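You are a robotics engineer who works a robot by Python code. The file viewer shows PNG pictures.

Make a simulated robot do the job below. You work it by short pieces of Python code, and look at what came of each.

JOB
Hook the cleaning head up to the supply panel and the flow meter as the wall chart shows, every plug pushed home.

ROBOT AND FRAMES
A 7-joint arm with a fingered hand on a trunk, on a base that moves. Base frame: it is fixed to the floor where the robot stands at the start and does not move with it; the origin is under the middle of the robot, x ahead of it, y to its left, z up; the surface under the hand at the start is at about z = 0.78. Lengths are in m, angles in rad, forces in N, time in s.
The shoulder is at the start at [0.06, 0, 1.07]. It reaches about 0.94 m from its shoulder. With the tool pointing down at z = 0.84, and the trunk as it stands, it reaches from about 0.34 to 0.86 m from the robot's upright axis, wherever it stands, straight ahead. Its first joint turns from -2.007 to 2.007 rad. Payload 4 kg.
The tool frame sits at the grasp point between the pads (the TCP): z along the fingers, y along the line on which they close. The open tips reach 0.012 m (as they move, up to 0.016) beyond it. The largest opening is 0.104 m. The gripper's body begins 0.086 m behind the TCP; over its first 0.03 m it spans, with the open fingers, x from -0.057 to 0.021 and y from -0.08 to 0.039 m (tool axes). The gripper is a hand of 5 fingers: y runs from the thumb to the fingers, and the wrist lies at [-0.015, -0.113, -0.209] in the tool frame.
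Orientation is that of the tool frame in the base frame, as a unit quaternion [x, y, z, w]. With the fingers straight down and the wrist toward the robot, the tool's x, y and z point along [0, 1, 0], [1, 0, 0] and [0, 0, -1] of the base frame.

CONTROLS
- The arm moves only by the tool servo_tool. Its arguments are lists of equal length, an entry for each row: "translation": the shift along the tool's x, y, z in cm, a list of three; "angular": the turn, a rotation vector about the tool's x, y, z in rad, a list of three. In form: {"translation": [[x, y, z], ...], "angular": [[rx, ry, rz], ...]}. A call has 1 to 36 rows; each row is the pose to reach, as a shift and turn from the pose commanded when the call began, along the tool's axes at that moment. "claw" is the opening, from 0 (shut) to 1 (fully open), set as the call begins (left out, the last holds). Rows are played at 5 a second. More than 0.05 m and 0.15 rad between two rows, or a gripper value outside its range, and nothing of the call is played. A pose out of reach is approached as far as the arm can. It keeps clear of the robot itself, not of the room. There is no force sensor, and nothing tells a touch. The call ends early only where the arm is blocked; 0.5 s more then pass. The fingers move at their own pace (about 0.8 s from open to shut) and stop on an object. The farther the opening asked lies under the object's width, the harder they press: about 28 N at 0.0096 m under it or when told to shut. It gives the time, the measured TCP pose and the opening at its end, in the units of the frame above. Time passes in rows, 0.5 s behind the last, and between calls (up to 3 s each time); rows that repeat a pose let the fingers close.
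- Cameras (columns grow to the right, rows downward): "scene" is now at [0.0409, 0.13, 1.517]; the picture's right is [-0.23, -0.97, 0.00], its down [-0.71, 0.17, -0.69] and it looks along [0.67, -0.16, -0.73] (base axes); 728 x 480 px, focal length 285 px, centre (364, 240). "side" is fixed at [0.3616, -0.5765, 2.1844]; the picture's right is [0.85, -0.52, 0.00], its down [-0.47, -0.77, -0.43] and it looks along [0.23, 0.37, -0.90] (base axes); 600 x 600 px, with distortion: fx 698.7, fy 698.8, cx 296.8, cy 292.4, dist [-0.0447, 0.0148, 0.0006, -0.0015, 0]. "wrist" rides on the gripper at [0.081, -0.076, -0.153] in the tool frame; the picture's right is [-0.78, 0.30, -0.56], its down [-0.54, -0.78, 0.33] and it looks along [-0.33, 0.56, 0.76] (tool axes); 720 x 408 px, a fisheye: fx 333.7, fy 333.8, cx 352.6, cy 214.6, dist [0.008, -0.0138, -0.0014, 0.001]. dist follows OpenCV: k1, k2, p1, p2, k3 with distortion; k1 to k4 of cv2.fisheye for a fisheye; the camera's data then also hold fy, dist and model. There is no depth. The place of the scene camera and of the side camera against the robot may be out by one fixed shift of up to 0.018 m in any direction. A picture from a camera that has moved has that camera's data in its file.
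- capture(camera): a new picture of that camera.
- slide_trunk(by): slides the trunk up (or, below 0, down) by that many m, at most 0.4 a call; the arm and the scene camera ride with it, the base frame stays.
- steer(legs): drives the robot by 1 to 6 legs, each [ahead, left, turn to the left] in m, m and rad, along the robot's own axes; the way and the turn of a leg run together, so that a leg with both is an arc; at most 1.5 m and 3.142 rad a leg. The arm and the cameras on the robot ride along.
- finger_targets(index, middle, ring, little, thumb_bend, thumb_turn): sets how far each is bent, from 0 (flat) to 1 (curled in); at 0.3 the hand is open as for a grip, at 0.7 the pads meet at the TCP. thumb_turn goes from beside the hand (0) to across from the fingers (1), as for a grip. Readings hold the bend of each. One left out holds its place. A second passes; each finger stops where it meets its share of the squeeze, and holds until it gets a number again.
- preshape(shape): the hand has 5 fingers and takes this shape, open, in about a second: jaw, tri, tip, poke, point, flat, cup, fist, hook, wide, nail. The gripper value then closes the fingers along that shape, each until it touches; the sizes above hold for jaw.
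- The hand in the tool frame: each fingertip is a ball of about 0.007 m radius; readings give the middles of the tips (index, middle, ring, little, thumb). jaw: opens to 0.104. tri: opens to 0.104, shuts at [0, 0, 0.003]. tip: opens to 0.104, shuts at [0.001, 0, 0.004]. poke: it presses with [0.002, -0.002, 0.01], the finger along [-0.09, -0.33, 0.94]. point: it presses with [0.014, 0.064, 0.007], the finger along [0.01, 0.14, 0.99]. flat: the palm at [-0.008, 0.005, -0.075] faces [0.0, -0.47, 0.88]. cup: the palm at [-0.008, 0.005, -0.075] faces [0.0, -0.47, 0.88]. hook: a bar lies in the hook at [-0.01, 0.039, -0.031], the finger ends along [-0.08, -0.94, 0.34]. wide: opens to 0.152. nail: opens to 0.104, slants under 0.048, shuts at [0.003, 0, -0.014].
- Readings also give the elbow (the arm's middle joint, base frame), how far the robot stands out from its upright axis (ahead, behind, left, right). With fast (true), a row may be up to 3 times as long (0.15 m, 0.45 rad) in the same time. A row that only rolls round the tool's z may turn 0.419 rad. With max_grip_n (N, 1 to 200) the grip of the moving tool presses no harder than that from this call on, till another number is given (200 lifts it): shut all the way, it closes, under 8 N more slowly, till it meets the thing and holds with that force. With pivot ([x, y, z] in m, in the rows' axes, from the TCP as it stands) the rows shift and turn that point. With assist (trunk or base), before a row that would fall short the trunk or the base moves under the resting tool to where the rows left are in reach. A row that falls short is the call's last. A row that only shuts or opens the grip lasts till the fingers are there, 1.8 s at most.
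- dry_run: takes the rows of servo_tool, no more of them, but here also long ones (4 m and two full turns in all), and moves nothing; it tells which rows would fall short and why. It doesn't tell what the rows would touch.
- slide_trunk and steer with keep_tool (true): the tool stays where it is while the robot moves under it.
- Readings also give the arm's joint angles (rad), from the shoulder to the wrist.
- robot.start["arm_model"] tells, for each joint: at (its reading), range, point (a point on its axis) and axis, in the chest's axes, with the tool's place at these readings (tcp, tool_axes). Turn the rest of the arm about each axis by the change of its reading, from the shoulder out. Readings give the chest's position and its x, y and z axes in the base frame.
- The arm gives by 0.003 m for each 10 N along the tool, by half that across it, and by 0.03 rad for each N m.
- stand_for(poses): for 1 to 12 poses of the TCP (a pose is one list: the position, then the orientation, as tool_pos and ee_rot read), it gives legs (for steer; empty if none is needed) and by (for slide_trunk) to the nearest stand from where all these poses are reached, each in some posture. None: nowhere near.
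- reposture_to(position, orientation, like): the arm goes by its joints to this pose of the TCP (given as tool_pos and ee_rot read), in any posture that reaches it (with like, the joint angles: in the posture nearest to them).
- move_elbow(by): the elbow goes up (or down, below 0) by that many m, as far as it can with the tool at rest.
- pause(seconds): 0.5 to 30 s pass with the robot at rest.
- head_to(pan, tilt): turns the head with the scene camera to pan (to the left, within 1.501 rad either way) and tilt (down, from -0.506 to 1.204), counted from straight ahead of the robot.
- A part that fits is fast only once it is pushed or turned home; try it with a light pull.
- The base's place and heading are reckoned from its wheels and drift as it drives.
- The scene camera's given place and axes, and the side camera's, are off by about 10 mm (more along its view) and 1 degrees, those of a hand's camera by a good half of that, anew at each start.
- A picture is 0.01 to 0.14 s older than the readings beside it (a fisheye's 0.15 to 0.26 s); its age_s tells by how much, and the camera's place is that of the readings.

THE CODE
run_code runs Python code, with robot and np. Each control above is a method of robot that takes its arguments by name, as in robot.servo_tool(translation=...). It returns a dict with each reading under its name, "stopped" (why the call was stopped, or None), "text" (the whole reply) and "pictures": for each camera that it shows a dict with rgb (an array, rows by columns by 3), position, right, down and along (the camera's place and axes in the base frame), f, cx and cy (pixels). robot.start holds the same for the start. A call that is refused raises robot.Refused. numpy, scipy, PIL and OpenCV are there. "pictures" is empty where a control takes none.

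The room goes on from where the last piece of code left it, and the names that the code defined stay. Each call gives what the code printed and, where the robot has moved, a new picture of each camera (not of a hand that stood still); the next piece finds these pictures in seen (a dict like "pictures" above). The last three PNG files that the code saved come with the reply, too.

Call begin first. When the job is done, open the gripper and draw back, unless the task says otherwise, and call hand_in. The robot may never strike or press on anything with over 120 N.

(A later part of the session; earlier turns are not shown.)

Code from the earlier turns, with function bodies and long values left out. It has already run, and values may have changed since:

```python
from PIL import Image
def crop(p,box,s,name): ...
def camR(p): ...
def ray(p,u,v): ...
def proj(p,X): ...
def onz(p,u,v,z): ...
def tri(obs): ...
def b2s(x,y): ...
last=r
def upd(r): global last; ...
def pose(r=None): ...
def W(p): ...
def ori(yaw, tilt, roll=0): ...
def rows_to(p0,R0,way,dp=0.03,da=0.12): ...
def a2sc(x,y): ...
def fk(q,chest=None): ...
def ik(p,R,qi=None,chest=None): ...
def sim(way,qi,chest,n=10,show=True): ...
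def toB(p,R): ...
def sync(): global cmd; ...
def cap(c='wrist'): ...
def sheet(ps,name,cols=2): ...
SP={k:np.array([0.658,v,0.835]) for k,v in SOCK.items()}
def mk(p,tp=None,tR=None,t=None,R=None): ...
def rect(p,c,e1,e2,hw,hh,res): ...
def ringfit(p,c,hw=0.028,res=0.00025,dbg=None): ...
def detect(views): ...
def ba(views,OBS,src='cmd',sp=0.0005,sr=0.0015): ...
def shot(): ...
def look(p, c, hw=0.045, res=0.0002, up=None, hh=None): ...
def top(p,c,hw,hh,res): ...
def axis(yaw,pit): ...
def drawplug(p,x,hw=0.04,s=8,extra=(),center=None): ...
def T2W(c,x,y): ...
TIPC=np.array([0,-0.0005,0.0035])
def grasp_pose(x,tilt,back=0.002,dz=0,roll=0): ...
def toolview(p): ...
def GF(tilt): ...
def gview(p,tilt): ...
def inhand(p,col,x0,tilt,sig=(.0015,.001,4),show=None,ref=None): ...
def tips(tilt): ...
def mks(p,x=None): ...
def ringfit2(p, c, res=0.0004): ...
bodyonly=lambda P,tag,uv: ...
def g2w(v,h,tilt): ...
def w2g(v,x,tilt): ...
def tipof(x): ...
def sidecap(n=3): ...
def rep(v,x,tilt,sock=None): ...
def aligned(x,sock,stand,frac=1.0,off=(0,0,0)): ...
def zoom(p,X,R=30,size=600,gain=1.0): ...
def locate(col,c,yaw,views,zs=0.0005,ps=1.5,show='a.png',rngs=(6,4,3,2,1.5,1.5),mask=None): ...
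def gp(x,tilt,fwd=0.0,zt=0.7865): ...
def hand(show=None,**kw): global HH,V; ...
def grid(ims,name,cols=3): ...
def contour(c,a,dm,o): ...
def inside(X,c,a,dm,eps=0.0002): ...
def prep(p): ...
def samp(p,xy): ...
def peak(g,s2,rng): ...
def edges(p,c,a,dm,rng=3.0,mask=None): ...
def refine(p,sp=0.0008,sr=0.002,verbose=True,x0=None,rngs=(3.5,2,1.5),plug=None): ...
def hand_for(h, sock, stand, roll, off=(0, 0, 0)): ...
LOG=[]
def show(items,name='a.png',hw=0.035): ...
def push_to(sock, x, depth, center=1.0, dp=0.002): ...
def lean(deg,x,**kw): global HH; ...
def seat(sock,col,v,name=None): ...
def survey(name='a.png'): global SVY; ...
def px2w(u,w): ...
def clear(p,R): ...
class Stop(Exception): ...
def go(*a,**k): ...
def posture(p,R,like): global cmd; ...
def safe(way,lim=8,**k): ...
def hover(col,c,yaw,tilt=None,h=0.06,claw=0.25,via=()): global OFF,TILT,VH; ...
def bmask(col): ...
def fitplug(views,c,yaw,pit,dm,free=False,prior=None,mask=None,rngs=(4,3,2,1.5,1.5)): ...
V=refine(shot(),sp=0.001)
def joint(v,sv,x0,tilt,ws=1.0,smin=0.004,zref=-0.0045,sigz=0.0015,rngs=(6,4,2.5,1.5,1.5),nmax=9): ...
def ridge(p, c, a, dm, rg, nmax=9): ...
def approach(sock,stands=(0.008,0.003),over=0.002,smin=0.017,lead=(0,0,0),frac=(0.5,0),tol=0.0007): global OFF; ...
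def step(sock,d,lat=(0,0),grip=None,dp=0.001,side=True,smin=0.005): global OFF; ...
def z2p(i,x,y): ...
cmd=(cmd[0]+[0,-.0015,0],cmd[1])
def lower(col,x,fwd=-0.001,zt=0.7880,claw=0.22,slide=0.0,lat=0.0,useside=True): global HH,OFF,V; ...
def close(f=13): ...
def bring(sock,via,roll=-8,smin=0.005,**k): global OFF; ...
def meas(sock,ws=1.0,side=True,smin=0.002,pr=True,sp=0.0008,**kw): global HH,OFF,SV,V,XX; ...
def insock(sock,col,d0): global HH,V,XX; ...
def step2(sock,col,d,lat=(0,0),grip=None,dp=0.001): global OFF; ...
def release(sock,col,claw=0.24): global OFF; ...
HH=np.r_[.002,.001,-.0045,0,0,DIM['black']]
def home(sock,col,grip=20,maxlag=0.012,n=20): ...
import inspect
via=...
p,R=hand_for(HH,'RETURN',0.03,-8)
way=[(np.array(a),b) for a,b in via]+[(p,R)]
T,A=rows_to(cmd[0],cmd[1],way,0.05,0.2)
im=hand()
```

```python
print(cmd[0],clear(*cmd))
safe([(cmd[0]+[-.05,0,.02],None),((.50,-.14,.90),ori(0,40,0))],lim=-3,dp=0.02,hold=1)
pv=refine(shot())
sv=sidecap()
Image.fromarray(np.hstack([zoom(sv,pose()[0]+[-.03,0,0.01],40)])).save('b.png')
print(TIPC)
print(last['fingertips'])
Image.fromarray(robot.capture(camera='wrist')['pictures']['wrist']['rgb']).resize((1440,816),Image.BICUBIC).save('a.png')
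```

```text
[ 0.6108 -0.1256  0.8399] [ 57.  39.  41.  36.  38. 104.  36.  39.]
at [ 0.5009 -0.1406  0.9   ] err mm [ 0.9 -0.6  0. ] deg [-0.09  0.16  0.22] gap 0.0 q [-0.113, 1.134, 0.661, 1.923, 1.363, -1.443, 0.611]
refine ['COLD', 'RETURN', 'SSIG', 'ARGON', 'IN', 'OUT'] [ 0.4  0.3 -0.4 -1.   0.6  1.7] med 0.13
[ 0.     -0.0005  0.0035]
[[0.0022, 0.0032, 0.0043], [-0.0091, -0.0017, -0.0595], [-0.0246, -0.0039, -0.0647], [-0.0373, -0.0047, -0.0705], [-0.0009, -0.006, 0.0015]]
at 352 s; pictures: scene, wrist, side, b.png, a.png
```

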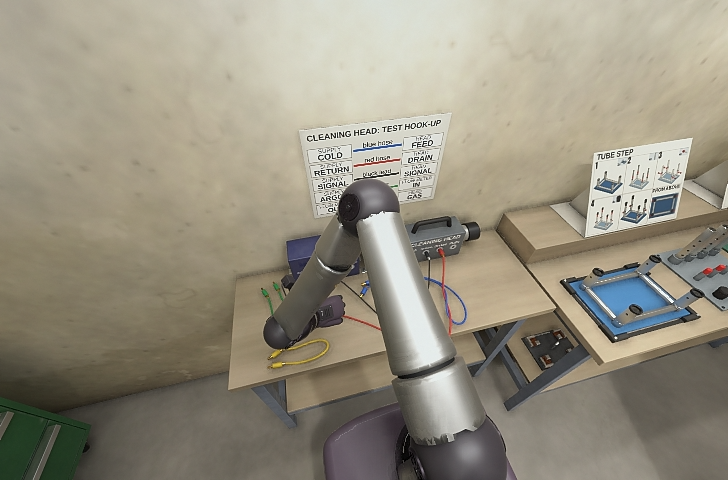

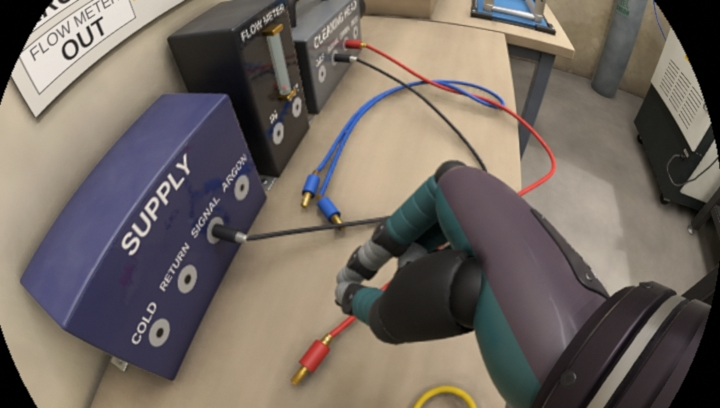

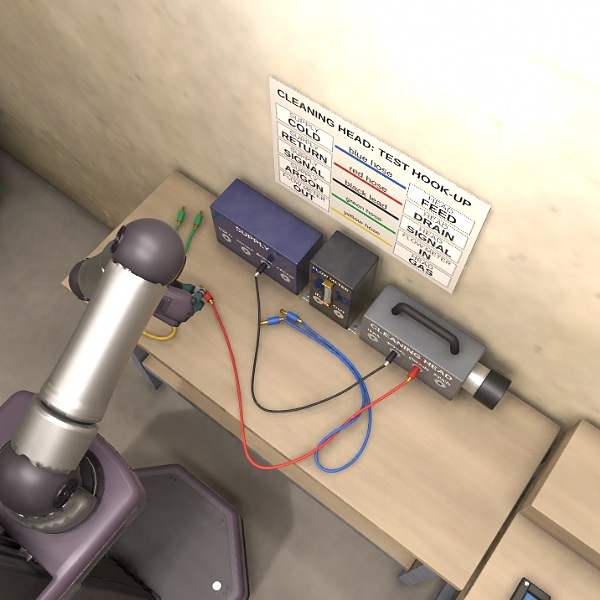

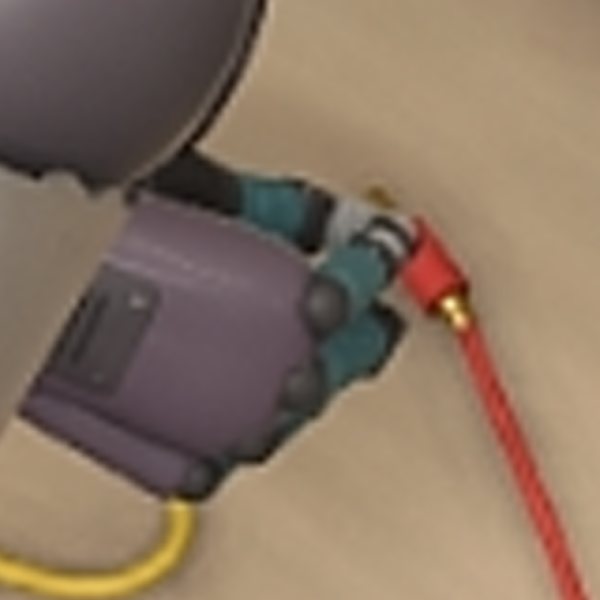

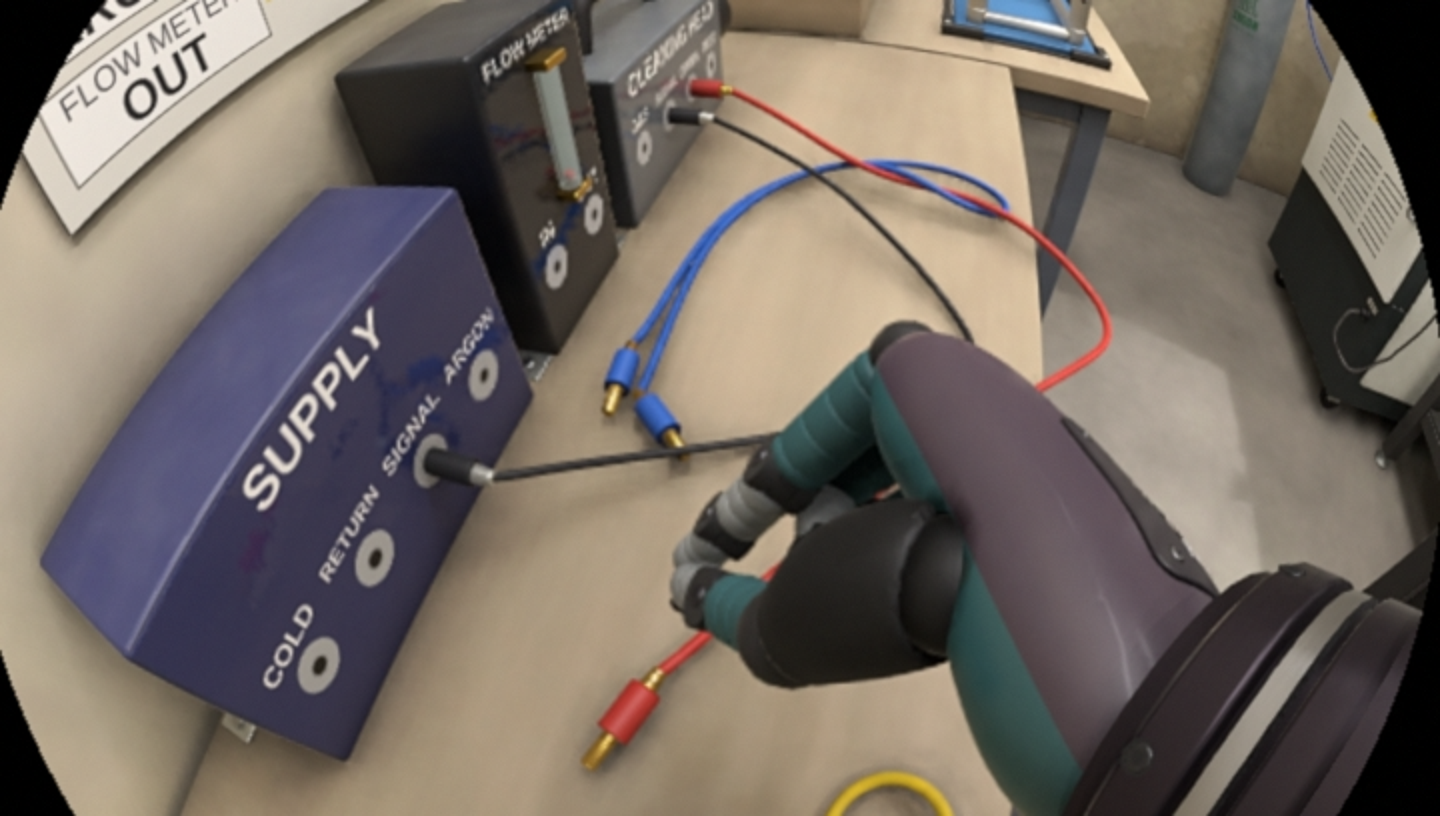

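```python
def held():
    f=np.array(last['fingertips']);return np.linalg.norm(f[0]-f[4])>0.016
_meas=meas
def meas(sock,**k):
    if not held(): raise Stop('plug not in hand')
    return _meas(sock,**k)
safe([((.48,-.16,.96),ori(20,40)),((.50,-.62,.96),ori(65,40))],claw=0.25,max_grip_n=200,dp=0.04,hold=1)
survey('a.png')
```

```text
at [ 0.4998 -0.6209  0.9599] err mm [-0.2 -0.9 -0.1] deg [ 0.24 -0.21 -0.06] gap 0.0264 q [1.728, 1.71, 1.489, 1.433, -1.03, 0.754, 0.061]
at 357 s; pictures: scene, wrist, side, a.png
```

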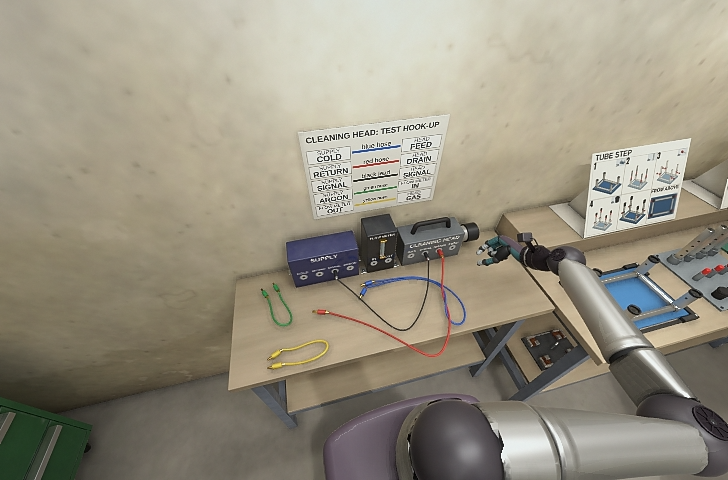

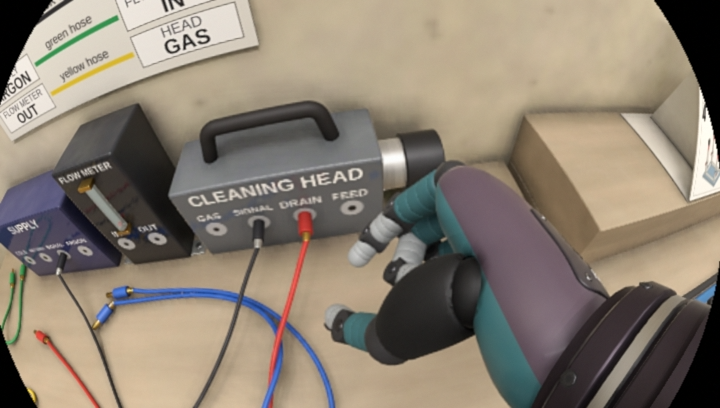

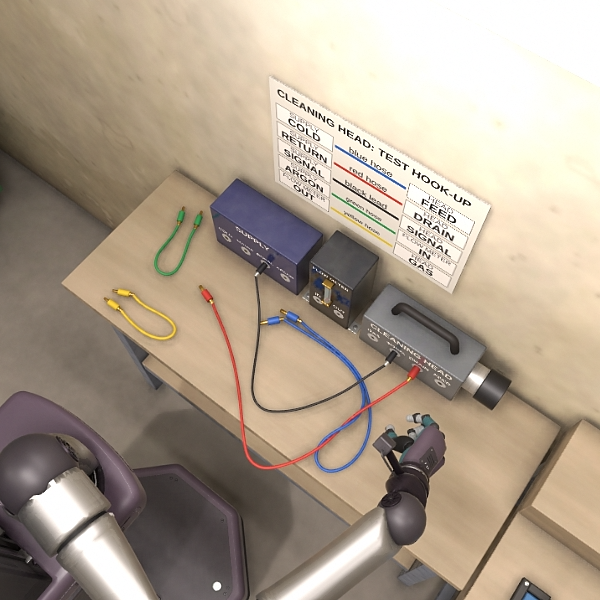

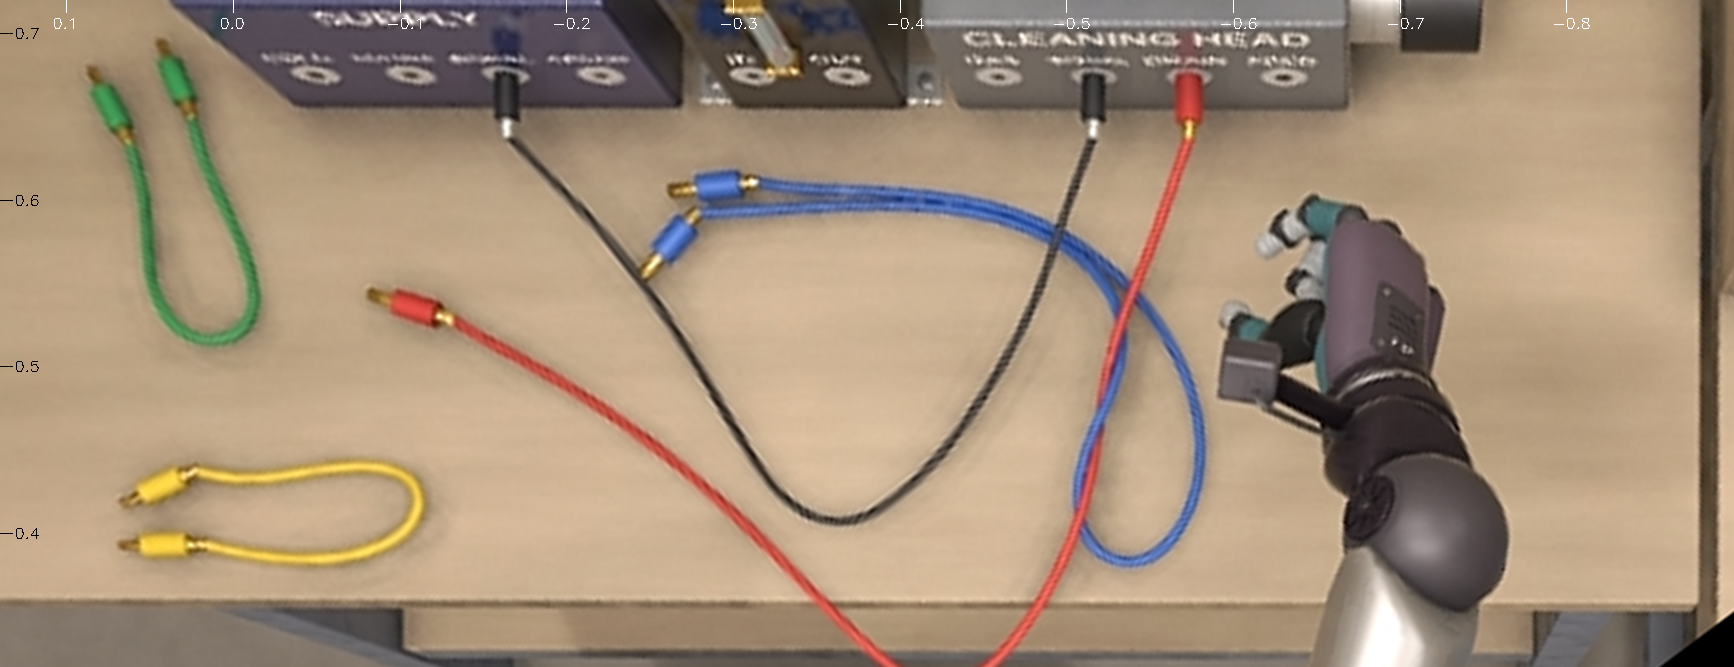

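```python
r=upd(robot.move_elbow(by=0.35));print(r['joint angles'],r['stopped'],r['elbow']);sync()
```

```text
[1.182, 1.035, 0.269, 1.435, 1.061, 0.768, -1.227] None [0.3607, -0.4418, 1.3742]
at 359 s; pictures: scene, wrist, side
```

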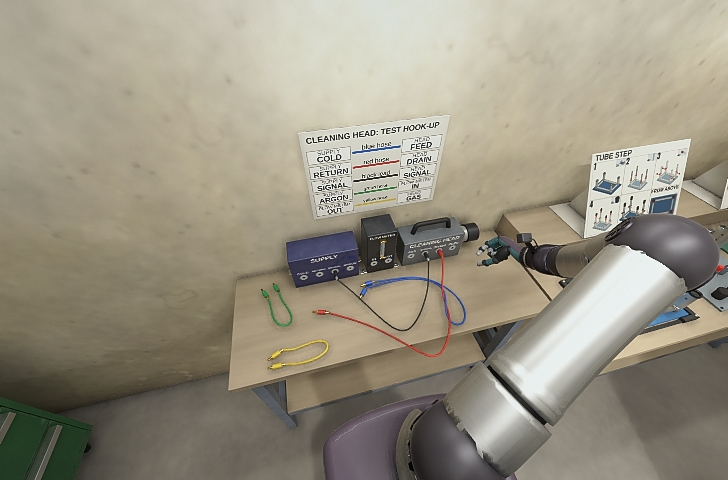

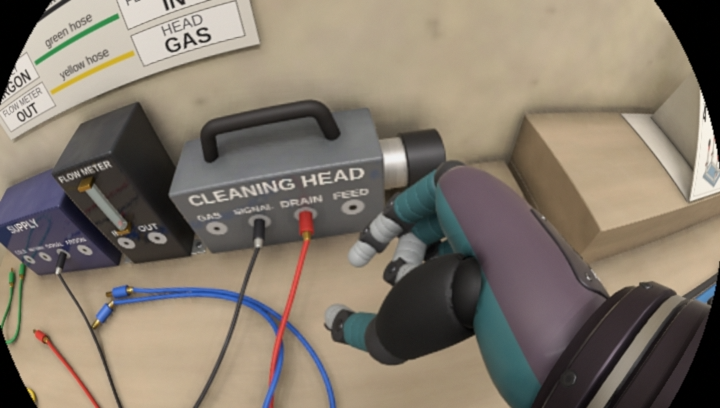

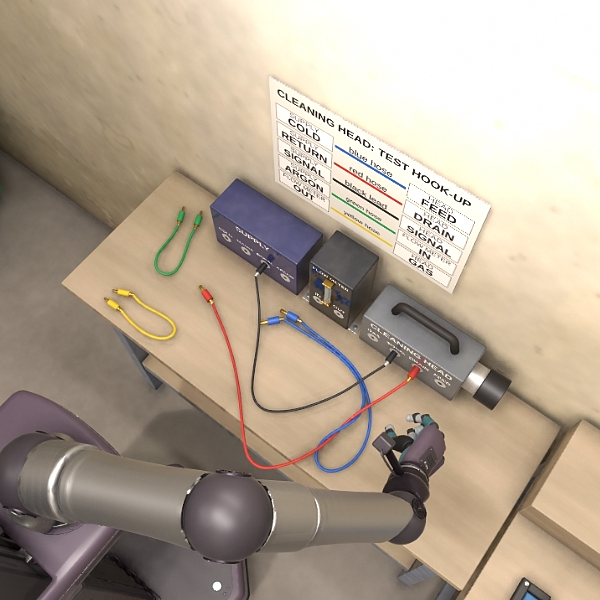

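```python
safe([((.42,-.58,1.06),ori(65,40))],hold=1)
q=last['joint angles']
posture((.42,-.58,1.06),ori(65,40),[q[0],q[1],0,q[3],q[4]-np.pi,-q[5],q[6]+np.pi])
```

```text
at [ 0.4204 -0.5786  1.0593] err mm [ 0.4  1.4 -0.7] deg [-0.15 -0.02  0.12] gap 0.0264 q [1.321, 0.672, 0.281, 1.761, 1.051, 0.86, -1.22]
path clearance 213.0
posture [ 1.12  0.66  0.02  1.76 -1.95 -0.97  1.86] [1.082, 0.656, -0.031, 1.756, -1.92, -1.0, 1.845] [ 0.0004  0.0008 -0.0011]
at 366 s; pictures: scene, wrist, side
```

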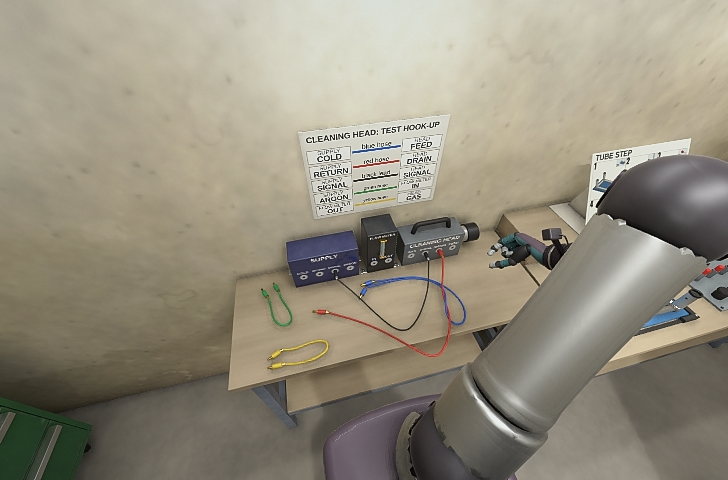

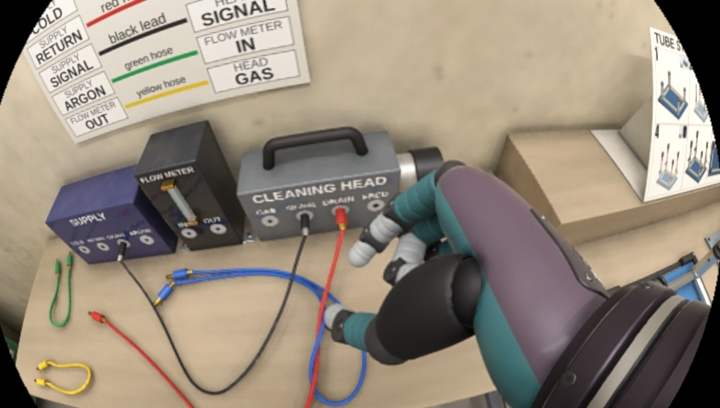

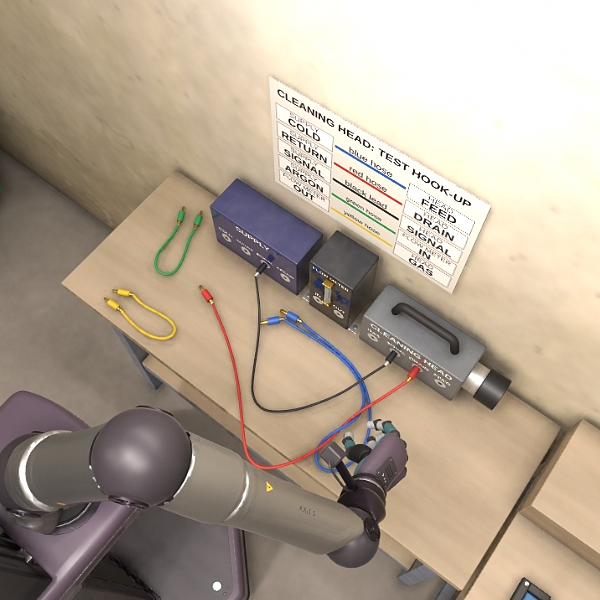

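```python
x=hover('red',(.536,-.109),72,tilt=40,via=[((.47,-.3,.97),ori(72,40))])
x=lower('red',x,fwd=-0.001,claw=0.22)
Image.fromarray(drawplug(V,x,hw=.05)).save('a.png')
```

```text
clear [219.  89. 122.  95.  98. 172.  80.  71.] [169.  29.  62.  39.  38. 112.  20.  11.]
at [ 0.5278 -0.1349  0.8479] err mm [-0.3  0.2 -1.3] deg [-0.11  0.08 -0.11] gap 0.0264 q [0.169, 1.138, 0.253, 2.026, -0.278, -0.84, 0.663]
refine ['COLD', 'RETURN', 'SSIG', 'ARGON', 'IN', 'OUT', 'GAS'] [-0.2 -0.1 -0.8 -0.4 -0.5  0.6] med 0.12
plug [ 0.5343 -0.1111  0.7883 72.7271  0.5791] res 0.13 116
refine ['COLD', 'RETURN', 'SSIG', 'ARGON', 'IN', 'OUT', 'GAS'] [-0.   0.7 -0.4 -1.8 -1.3  3.3] med 0.12
tips [[2.5, -17.3, -3.1], [1.7, 18.3, -2.0]] gap 0.0219 [0.61, 0.93, 0.95, 0.96, 0.61, 1.0]
plug [ 0.5344 -0.111   0.7882 72.9398  0.8013] res 0.12 121
at [ 0.5344 -0.1131  0.7911] err mm [0.4 1.9 0. ] deg [-0.15  0.2  -0.15] gap 0.022 q [0.117, 1.312, 0.248, 1.888, -0.265, -0.874, 0.637]
refine ['COLD', 'RETURN', 'SSIG', 'ARGON', 'IN', 'OUT', 'GAS'] [ 0.3  0.5  0.8 -1.2 -2.4  0.5] med 0.12
tips [[2.5, -17.3, -3.1], [1.7, 18.3, -2.0]] gap 0.0223 [0.61, 0.93, 0.95, 0.96, 0.61, 1.0]
plug [ 0.5345 -0.1112  0.7879 72.9517  0.2969] res 0.16 65
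in grip frame [ 3.3  0.8 -4. ] [-0.   0.3] tcp [ 0.5343 -0.1145  0.7919]
at 375 s; pictures: scene, wrist, side, a.png
```

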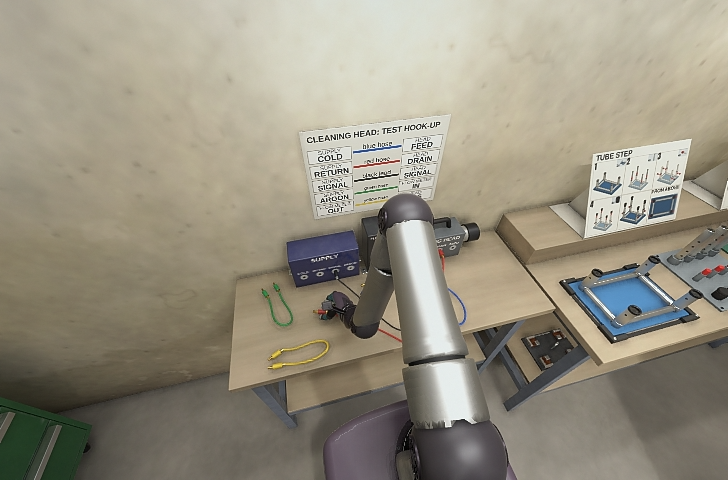

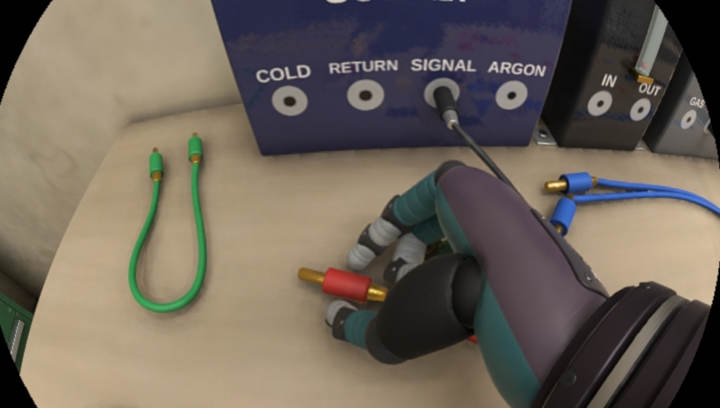

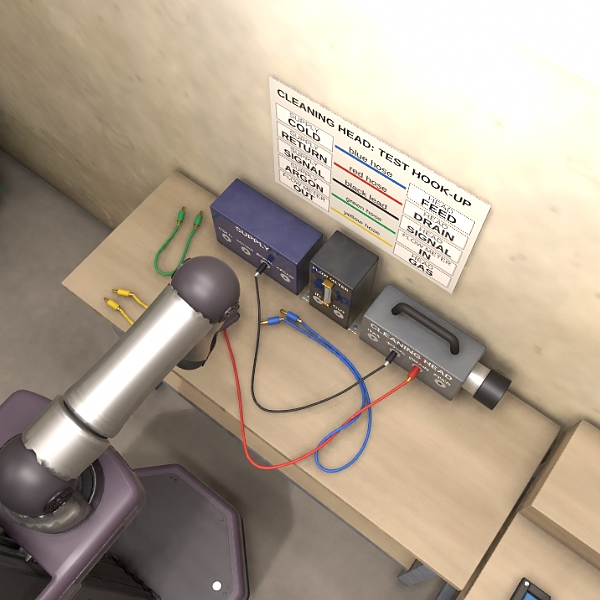

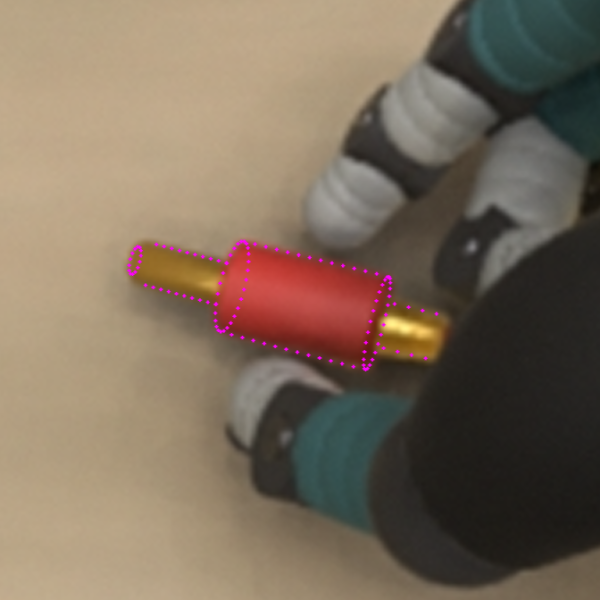

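```python
def gd():
    f=np.array(last['fingertips']);return round(float(np.linalg.norm(f[0]-f[4])*1000),1)
go((cmd[0]+[0,0,-.0013],None),quiet=True);HH[2]+=.0013
close(14);print(gd())
ims=[]
for p,R in [((.545,-.12,.835),ori(60,40,-20)),((.565,-.125,.84),ori(30,40,-22))]:
    safe((p,R),lim=5,dp=0.02,da=0.12,hold=0)
    ims.append(hand());print(gd(),last['clock'])
    if gd()<22: break
Image.fromarray(np.hstack(ims)).save('c.png')
if gd()>=22: x=bring('RETURN',[],roll=-22,smin=0.005);print(gd())
```

```text
tips [[1.8, -13.4, -3.1], [1.3, 12.4, -2.5]] gap 0.0127 [0.65, 1.0, 1.0, 1.0, 0.66, 1.0]
25.8
at [ 0.5448 -0.1207  0.8355] err mm [-0.2 -0.7  0.5] deg [-0.1   0.01  0.35] gap 0.0102 q [-0.037, 1.347, 0.271, 1.969, 0.12, -1.379, 0.445]
c(grip) [ 2.  -0.3 -2.2] yaw,pit(grip) [-1.1  2.4] | W yaw,pit [60.   2.5]
tips [[2.8, -14.5, -3.4], [3.0, 12.1, -1.8]] gap 0.0127 [0.64, 1.0, 1.0, 1.0, 0.67, 1.0]
26.6 381.4
at [ 0.5638 -0.1252  0.8397] err mm [-1.2 -0.2 -0.3] deg [-0.01 -0.11  0.15] gap 0.0127 q [-0.122, 1.429, 0.513, 1.775, 0.735, -1.585, 0.325]
c(grip) [ 2.1 -0.5 -2.6] yaw,pit(grip) [0.1 4. ] | W yaw,pit [31.6  3.8]
tips [[2.8, -14.5, -3.4], [3.0, 12.1, -1.8]] gap 0.0127 [0.64, 1.0, 1.0, 1.0, 0.67, 1.0]
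26.6 383.7
at [ 0.5939 -0.1244  0.8381] err mm [-0.   0.8  0.4] deg [-0.02 -0.01  0.15] gap 0.0111 q [-0.237, 1.517, 0.649, 1.302, 1.257, -1.724, 0.14]
tips [[2.8, -14.5, -3.4], [2.6, 11.0, -1.6]] gap 0.0111 [0.63, 1.0, 1.0, 1.0, 0.66, 1.0]
refine ['COLD', 'RETURN', 'SSIG', 'ARGON', 'IN', 'OUT'] [-0.2  0.4  1.  -2.1 -1.9  0.8] med 0.14
wrist:c(grip) [ 2.5 -0.9 -3.2] yaw,pit(grip) [ 3.8 12.3] | W yaw,pit [6.3 6.4] tip-sock [-30.2   3.4   4. ]
both: c(grip) [ 3.3 -1.9 -5.3] yaw,pit(grip) [ 3.5 11.5] | W yaw,pit [5.7 5.8] tip-sock [-29.5   1.4   2. ]
refine ['COLD', 'RETURN', 'SSIG', 'ARGON', 'IN', 'OUT'] [-1.   0.3  0.2 -0.7 -4.1  6. ] med 0.24
wrist:c(grip) [ 2.8 -0.  -2.7] yaw,pit(grip) [ 4. 18.] | W yaw,pit [2.9 6. ] tip-sock [-16.    4.3   4.1]
both: c(grip) [ 3.6 -1.  -4.8] yaw,pit(grip) [ 3.3 15.3] | W yaw,pit [1.2 3.8] tip-sock [-15.5   1.6   1.3]
386.6
26.2
at 387 s; pictures: scene, wrist, side, c.png, a.png
```

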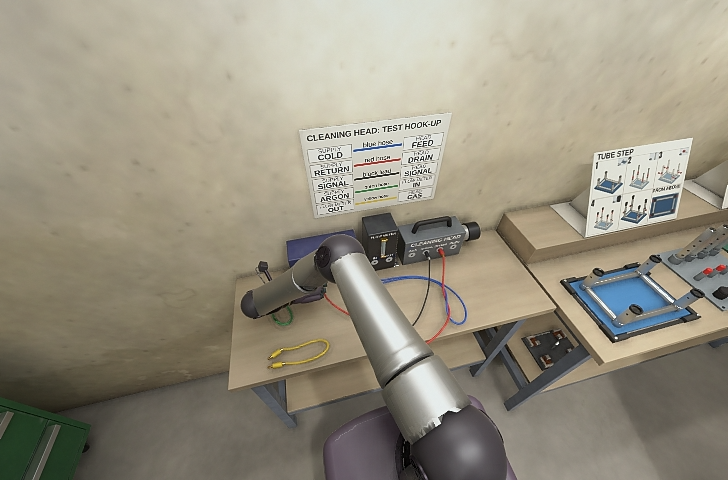

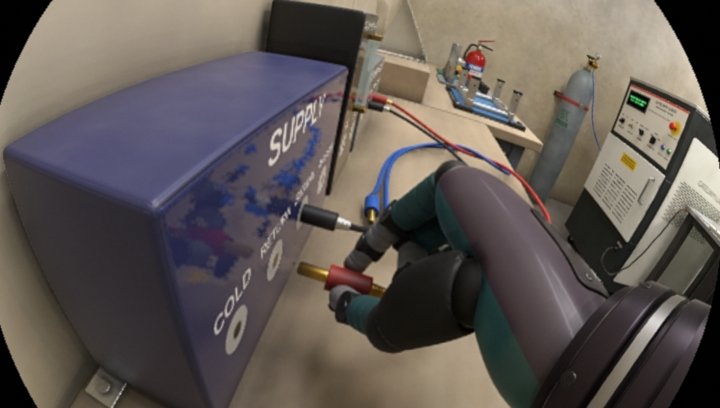

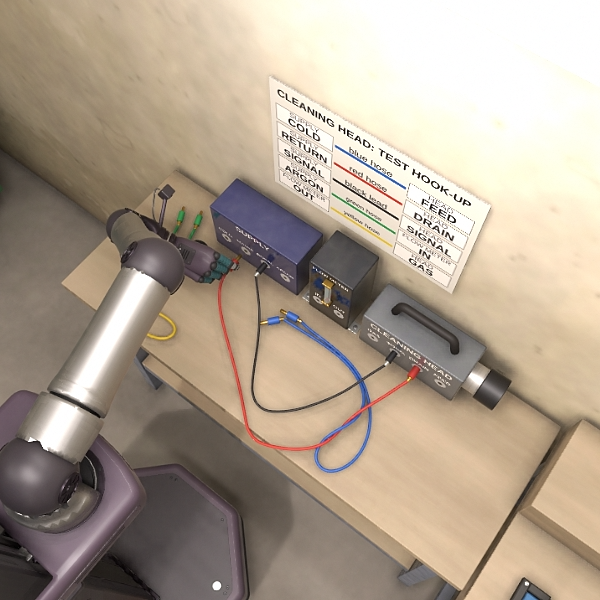

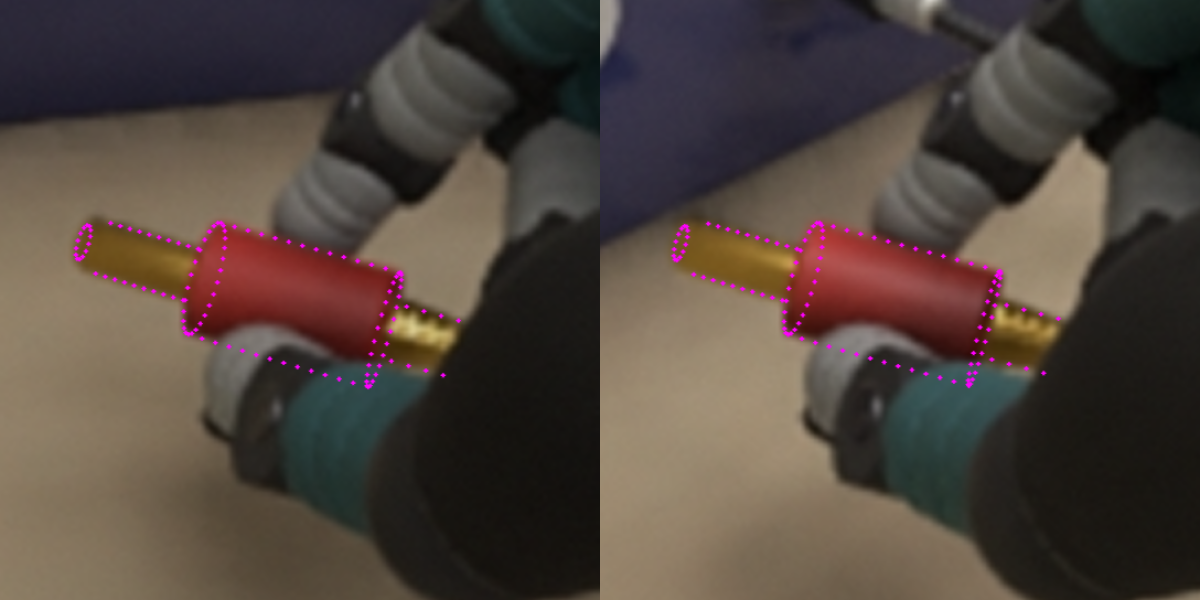

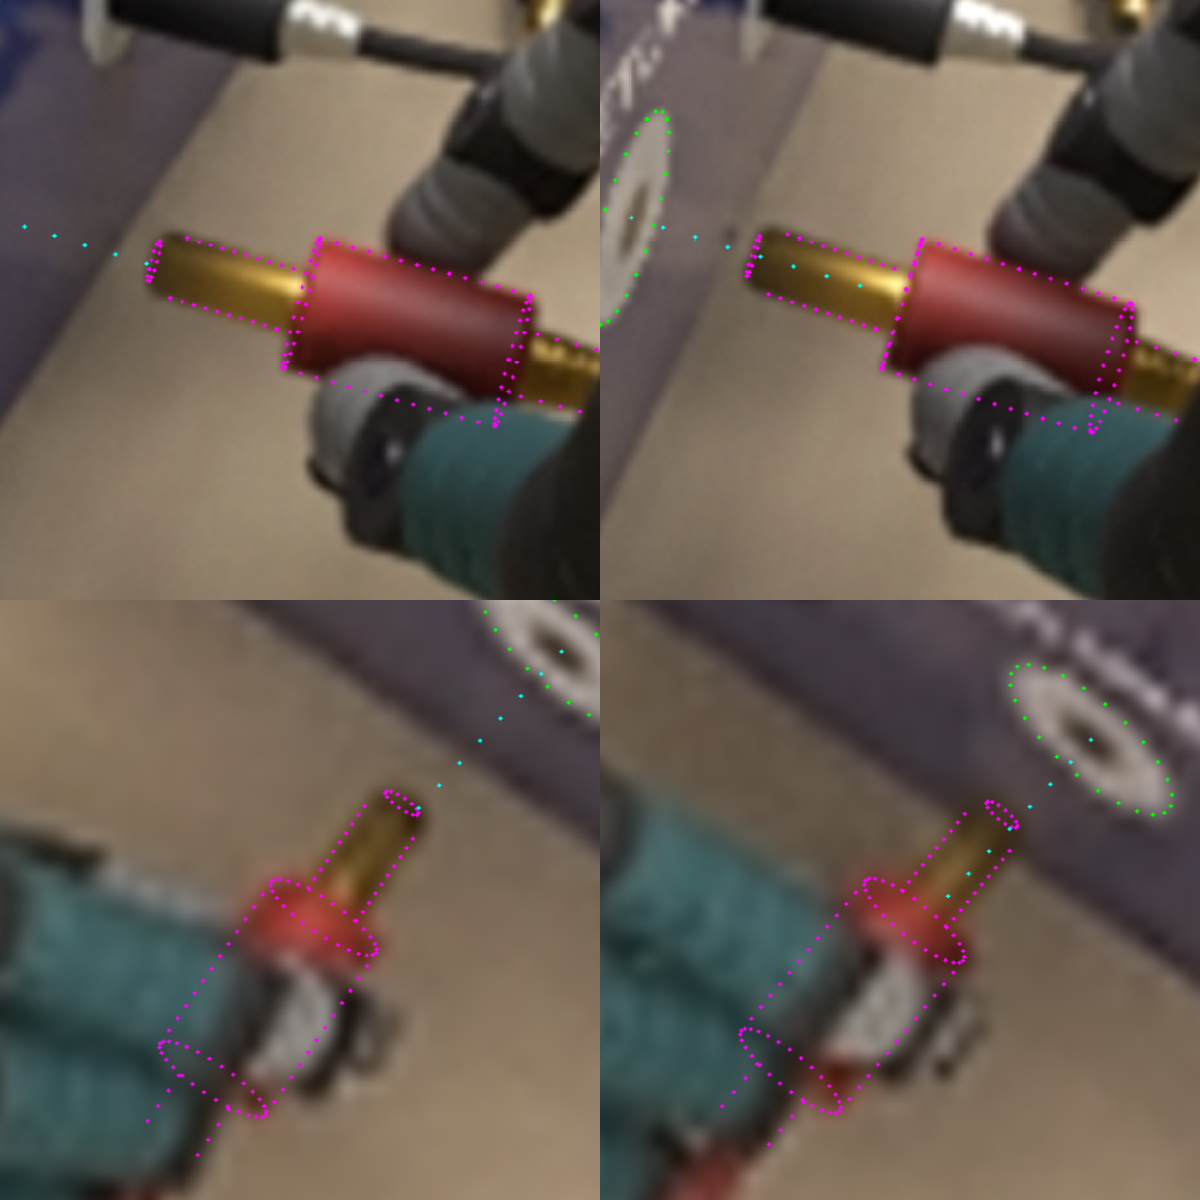

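```python
x=approach('RETURN',stands=(0.004,),smin=0.005,frac=(0.5,),tol=0.0009)
d=(tipof(x)-SP['RETURN']);print(d*1000,gd())
show(LOG[-3:],hw=.028)
if d[0]>0.0005 and np.hypot(d[1],d[2])<0.0016:
    ok=home('RETURN','red');print(ok)
    Image.fromarray(drawplug(V,XX,hw=.04)).save('b.png')
```

```text
refine ['COLD', 'RETURN', 'SSIG', 'ARGON'] [ 0.1  0.2  0.6 -0.4 -4.8  1.3] med 0.21
wrist:c(grip) [ 2.1  0.3 -2.9] yaw,pit(grip) [ 6.8 16. ] | W yaw,pit [3.8 1.1] tip-sock [-3.9  3.8  1.5]
both: c(grip) [ 2.8 -0.5 -4.6] yaw,pit(grip) [ 6.  13.8] | W yaw,pit [ 2.3 -0.7] tip-sock [-3.7  1.5 -0.9]
refine ['COLD', 'RETURN', 'SSIG', 'ARGON'] [ 0.3  1.4 -0.1 -0.6 -4.8  0.6] med 0.26
wrist:c(grip) [ 2.6  0.1 -2.9] yaw,pit(grip) [ 4.9 17.2] | W yaw,pit [2.5 2.9] tip-sock [-3.6  2.6  2.6]
both: c(grip) [ 3.6 -1.  -5.2] yaw,pit(grip) [ 4.7 15.7] | W yaw,pit [1.7 1.6] tip-sock [-3.2  0.2 -0. ]
at [ 0.626  -0.1261  0.8403] err mm [ 0.6 -0.1  0.6] deg [-0.13 -0.2   0.04] gap 0.01 q [-0.255, 1.559, 0.689, 1.044, 1.361, -1.737, -0.119]
tips [[2.8, -14.5, -3.4], [2.7, 10.5, -1.2]] gap 0.01 [0.64, 1.0, 1.0, 1.0, 0.67, 1.0]
refine ['COLD', 'RETURN', 'SSIG', 'ARGON'] [-0.2  1.3  1.5 -1.7 -5.7  0.2] med 0.26
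wrist:c(grip) [ 3.  -0.8 -5.3] yaw,pit(grip) [ 7.5 19.3] | W yaw,pit [5.4 4.1] tip-sock [0.8 2.1 2.9]
both: c(grip) [ 3.4 -1.1 -6.1] yaw,pit(grip) [ 6.1 16. ] | W yaw,pit [3.  1.4] tip-sock [1.1 0.1 0.8]
clock 389.2
[1.053  0.1032 0.8271] 25.1
depth 3.3 c-axis [-0.9 -0.1] ang [1.6 0.6] lag [0.2 0.9 1.5] grip c [ 3.8 -0.7 -5.4] tips [[2.8, -14.5, -3.4], [2.7, 10.5, -1.2]]
depth 3.9 c-axis [ 0.4 -0.1] ang [-0.9  0.2] lag [-0.3  0.9  1.1] grip c [ 2.7 -0.  -4.9] tips [[3.3, -12.7, -2.3], [2.8, 10.6, -1.6]]
depth 3.8 c-axis [ 1.4 -0.5] ang [-2.6  0.8] lag [0.2 0.5 0.5] grip c [-0.1  1.1 -4.9] tips [[5.8, -5.4, 0.3], [0.2, 2.2, -1.7]]
depth 5.1 c-axis [ 0.3 -0.6] ang [-0.5  1.1] lag [-0.1  0.1  0.7] grip c [-0.3  1.4 -5.5] tips [[5.5, -4.5, -0.8], [0.5, 2.8, -2.0]]
depth 4.8 c-axis [-0.7  0.1] ang [ 1.7 -0.3] lag [-0.1 -0.3  1.3] grip c [-2.5  0.7 -5.9] tips [[4.3, -5.0, -2.3], [-0.7, 2.2, -3.3]]
depth 6.3 c-axis [-0.4 -0.1] ang [1.2 0.1] lag [-0.8 -0.3  1.3] grip c [-2.3  0.7 -6. ] tips [[4.3, -5.0, -2.3], [-0.7, 2.2, -3.3]]
depth 10.5 c-axis [ 0.1 -0.1] ang [-0.   0.2] lag [ 1.3 -0.3  1.3] grip c [-2.3  0.8 -5.4] tips [[4.3, -5.0, -2.3], [-0.7, 2.2, -3.3]]
depth 11.6 c-axis [ 0.2 -0.3] ang [-0.4  0.6] lag [ 0.3 -0.3  1.3] grip c [-2.3  0.8 -5.1] tips [[4.3, -5.0, -2.3], [-0.7, 2.2, -3.3]]
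depth 14.9 c-axis [ 0.2 -0.3] ang [-0.5  0.8] lag [ 1.5 -0.3  1.3] grip c [-2.3  0.8 -4.8] tips [[4.3, -5.0, -2.3], [-0.7, 2.2, -3.3]]
depth 15.5 c-axis [ 0.7 -0. ] ang [-2.4 -0.1] lag [ 0.3 -0.3  1.3] grip c [-2.6  1.  -4.3] tips [[4.3, -5.0, -2.3], [-0.7, 2.2, -3.3]]
depth 17.3 c-axis [ 0.6 -0.1] ang [-1.8  0.1] lag [ 0.4 -0.3  1.3] grip c [-2.9  0.9 -4.5] tips [[4.3, -5.0, -2.3], [-0.7, 2.2, -3.3]]
depth 17.1 c-axis [ 0.7 -0.2] ang [-2.7  0.2] lag [-0.3 -0.3  1.3] grip c [-3.6  1.  -4.6] tips [[3.4, -4.5, -2.5], [-0.7, 2.2, -3.3]]
HOME
True
at 402 s; pictures: scene, wrist, side, a.png, b.png
```

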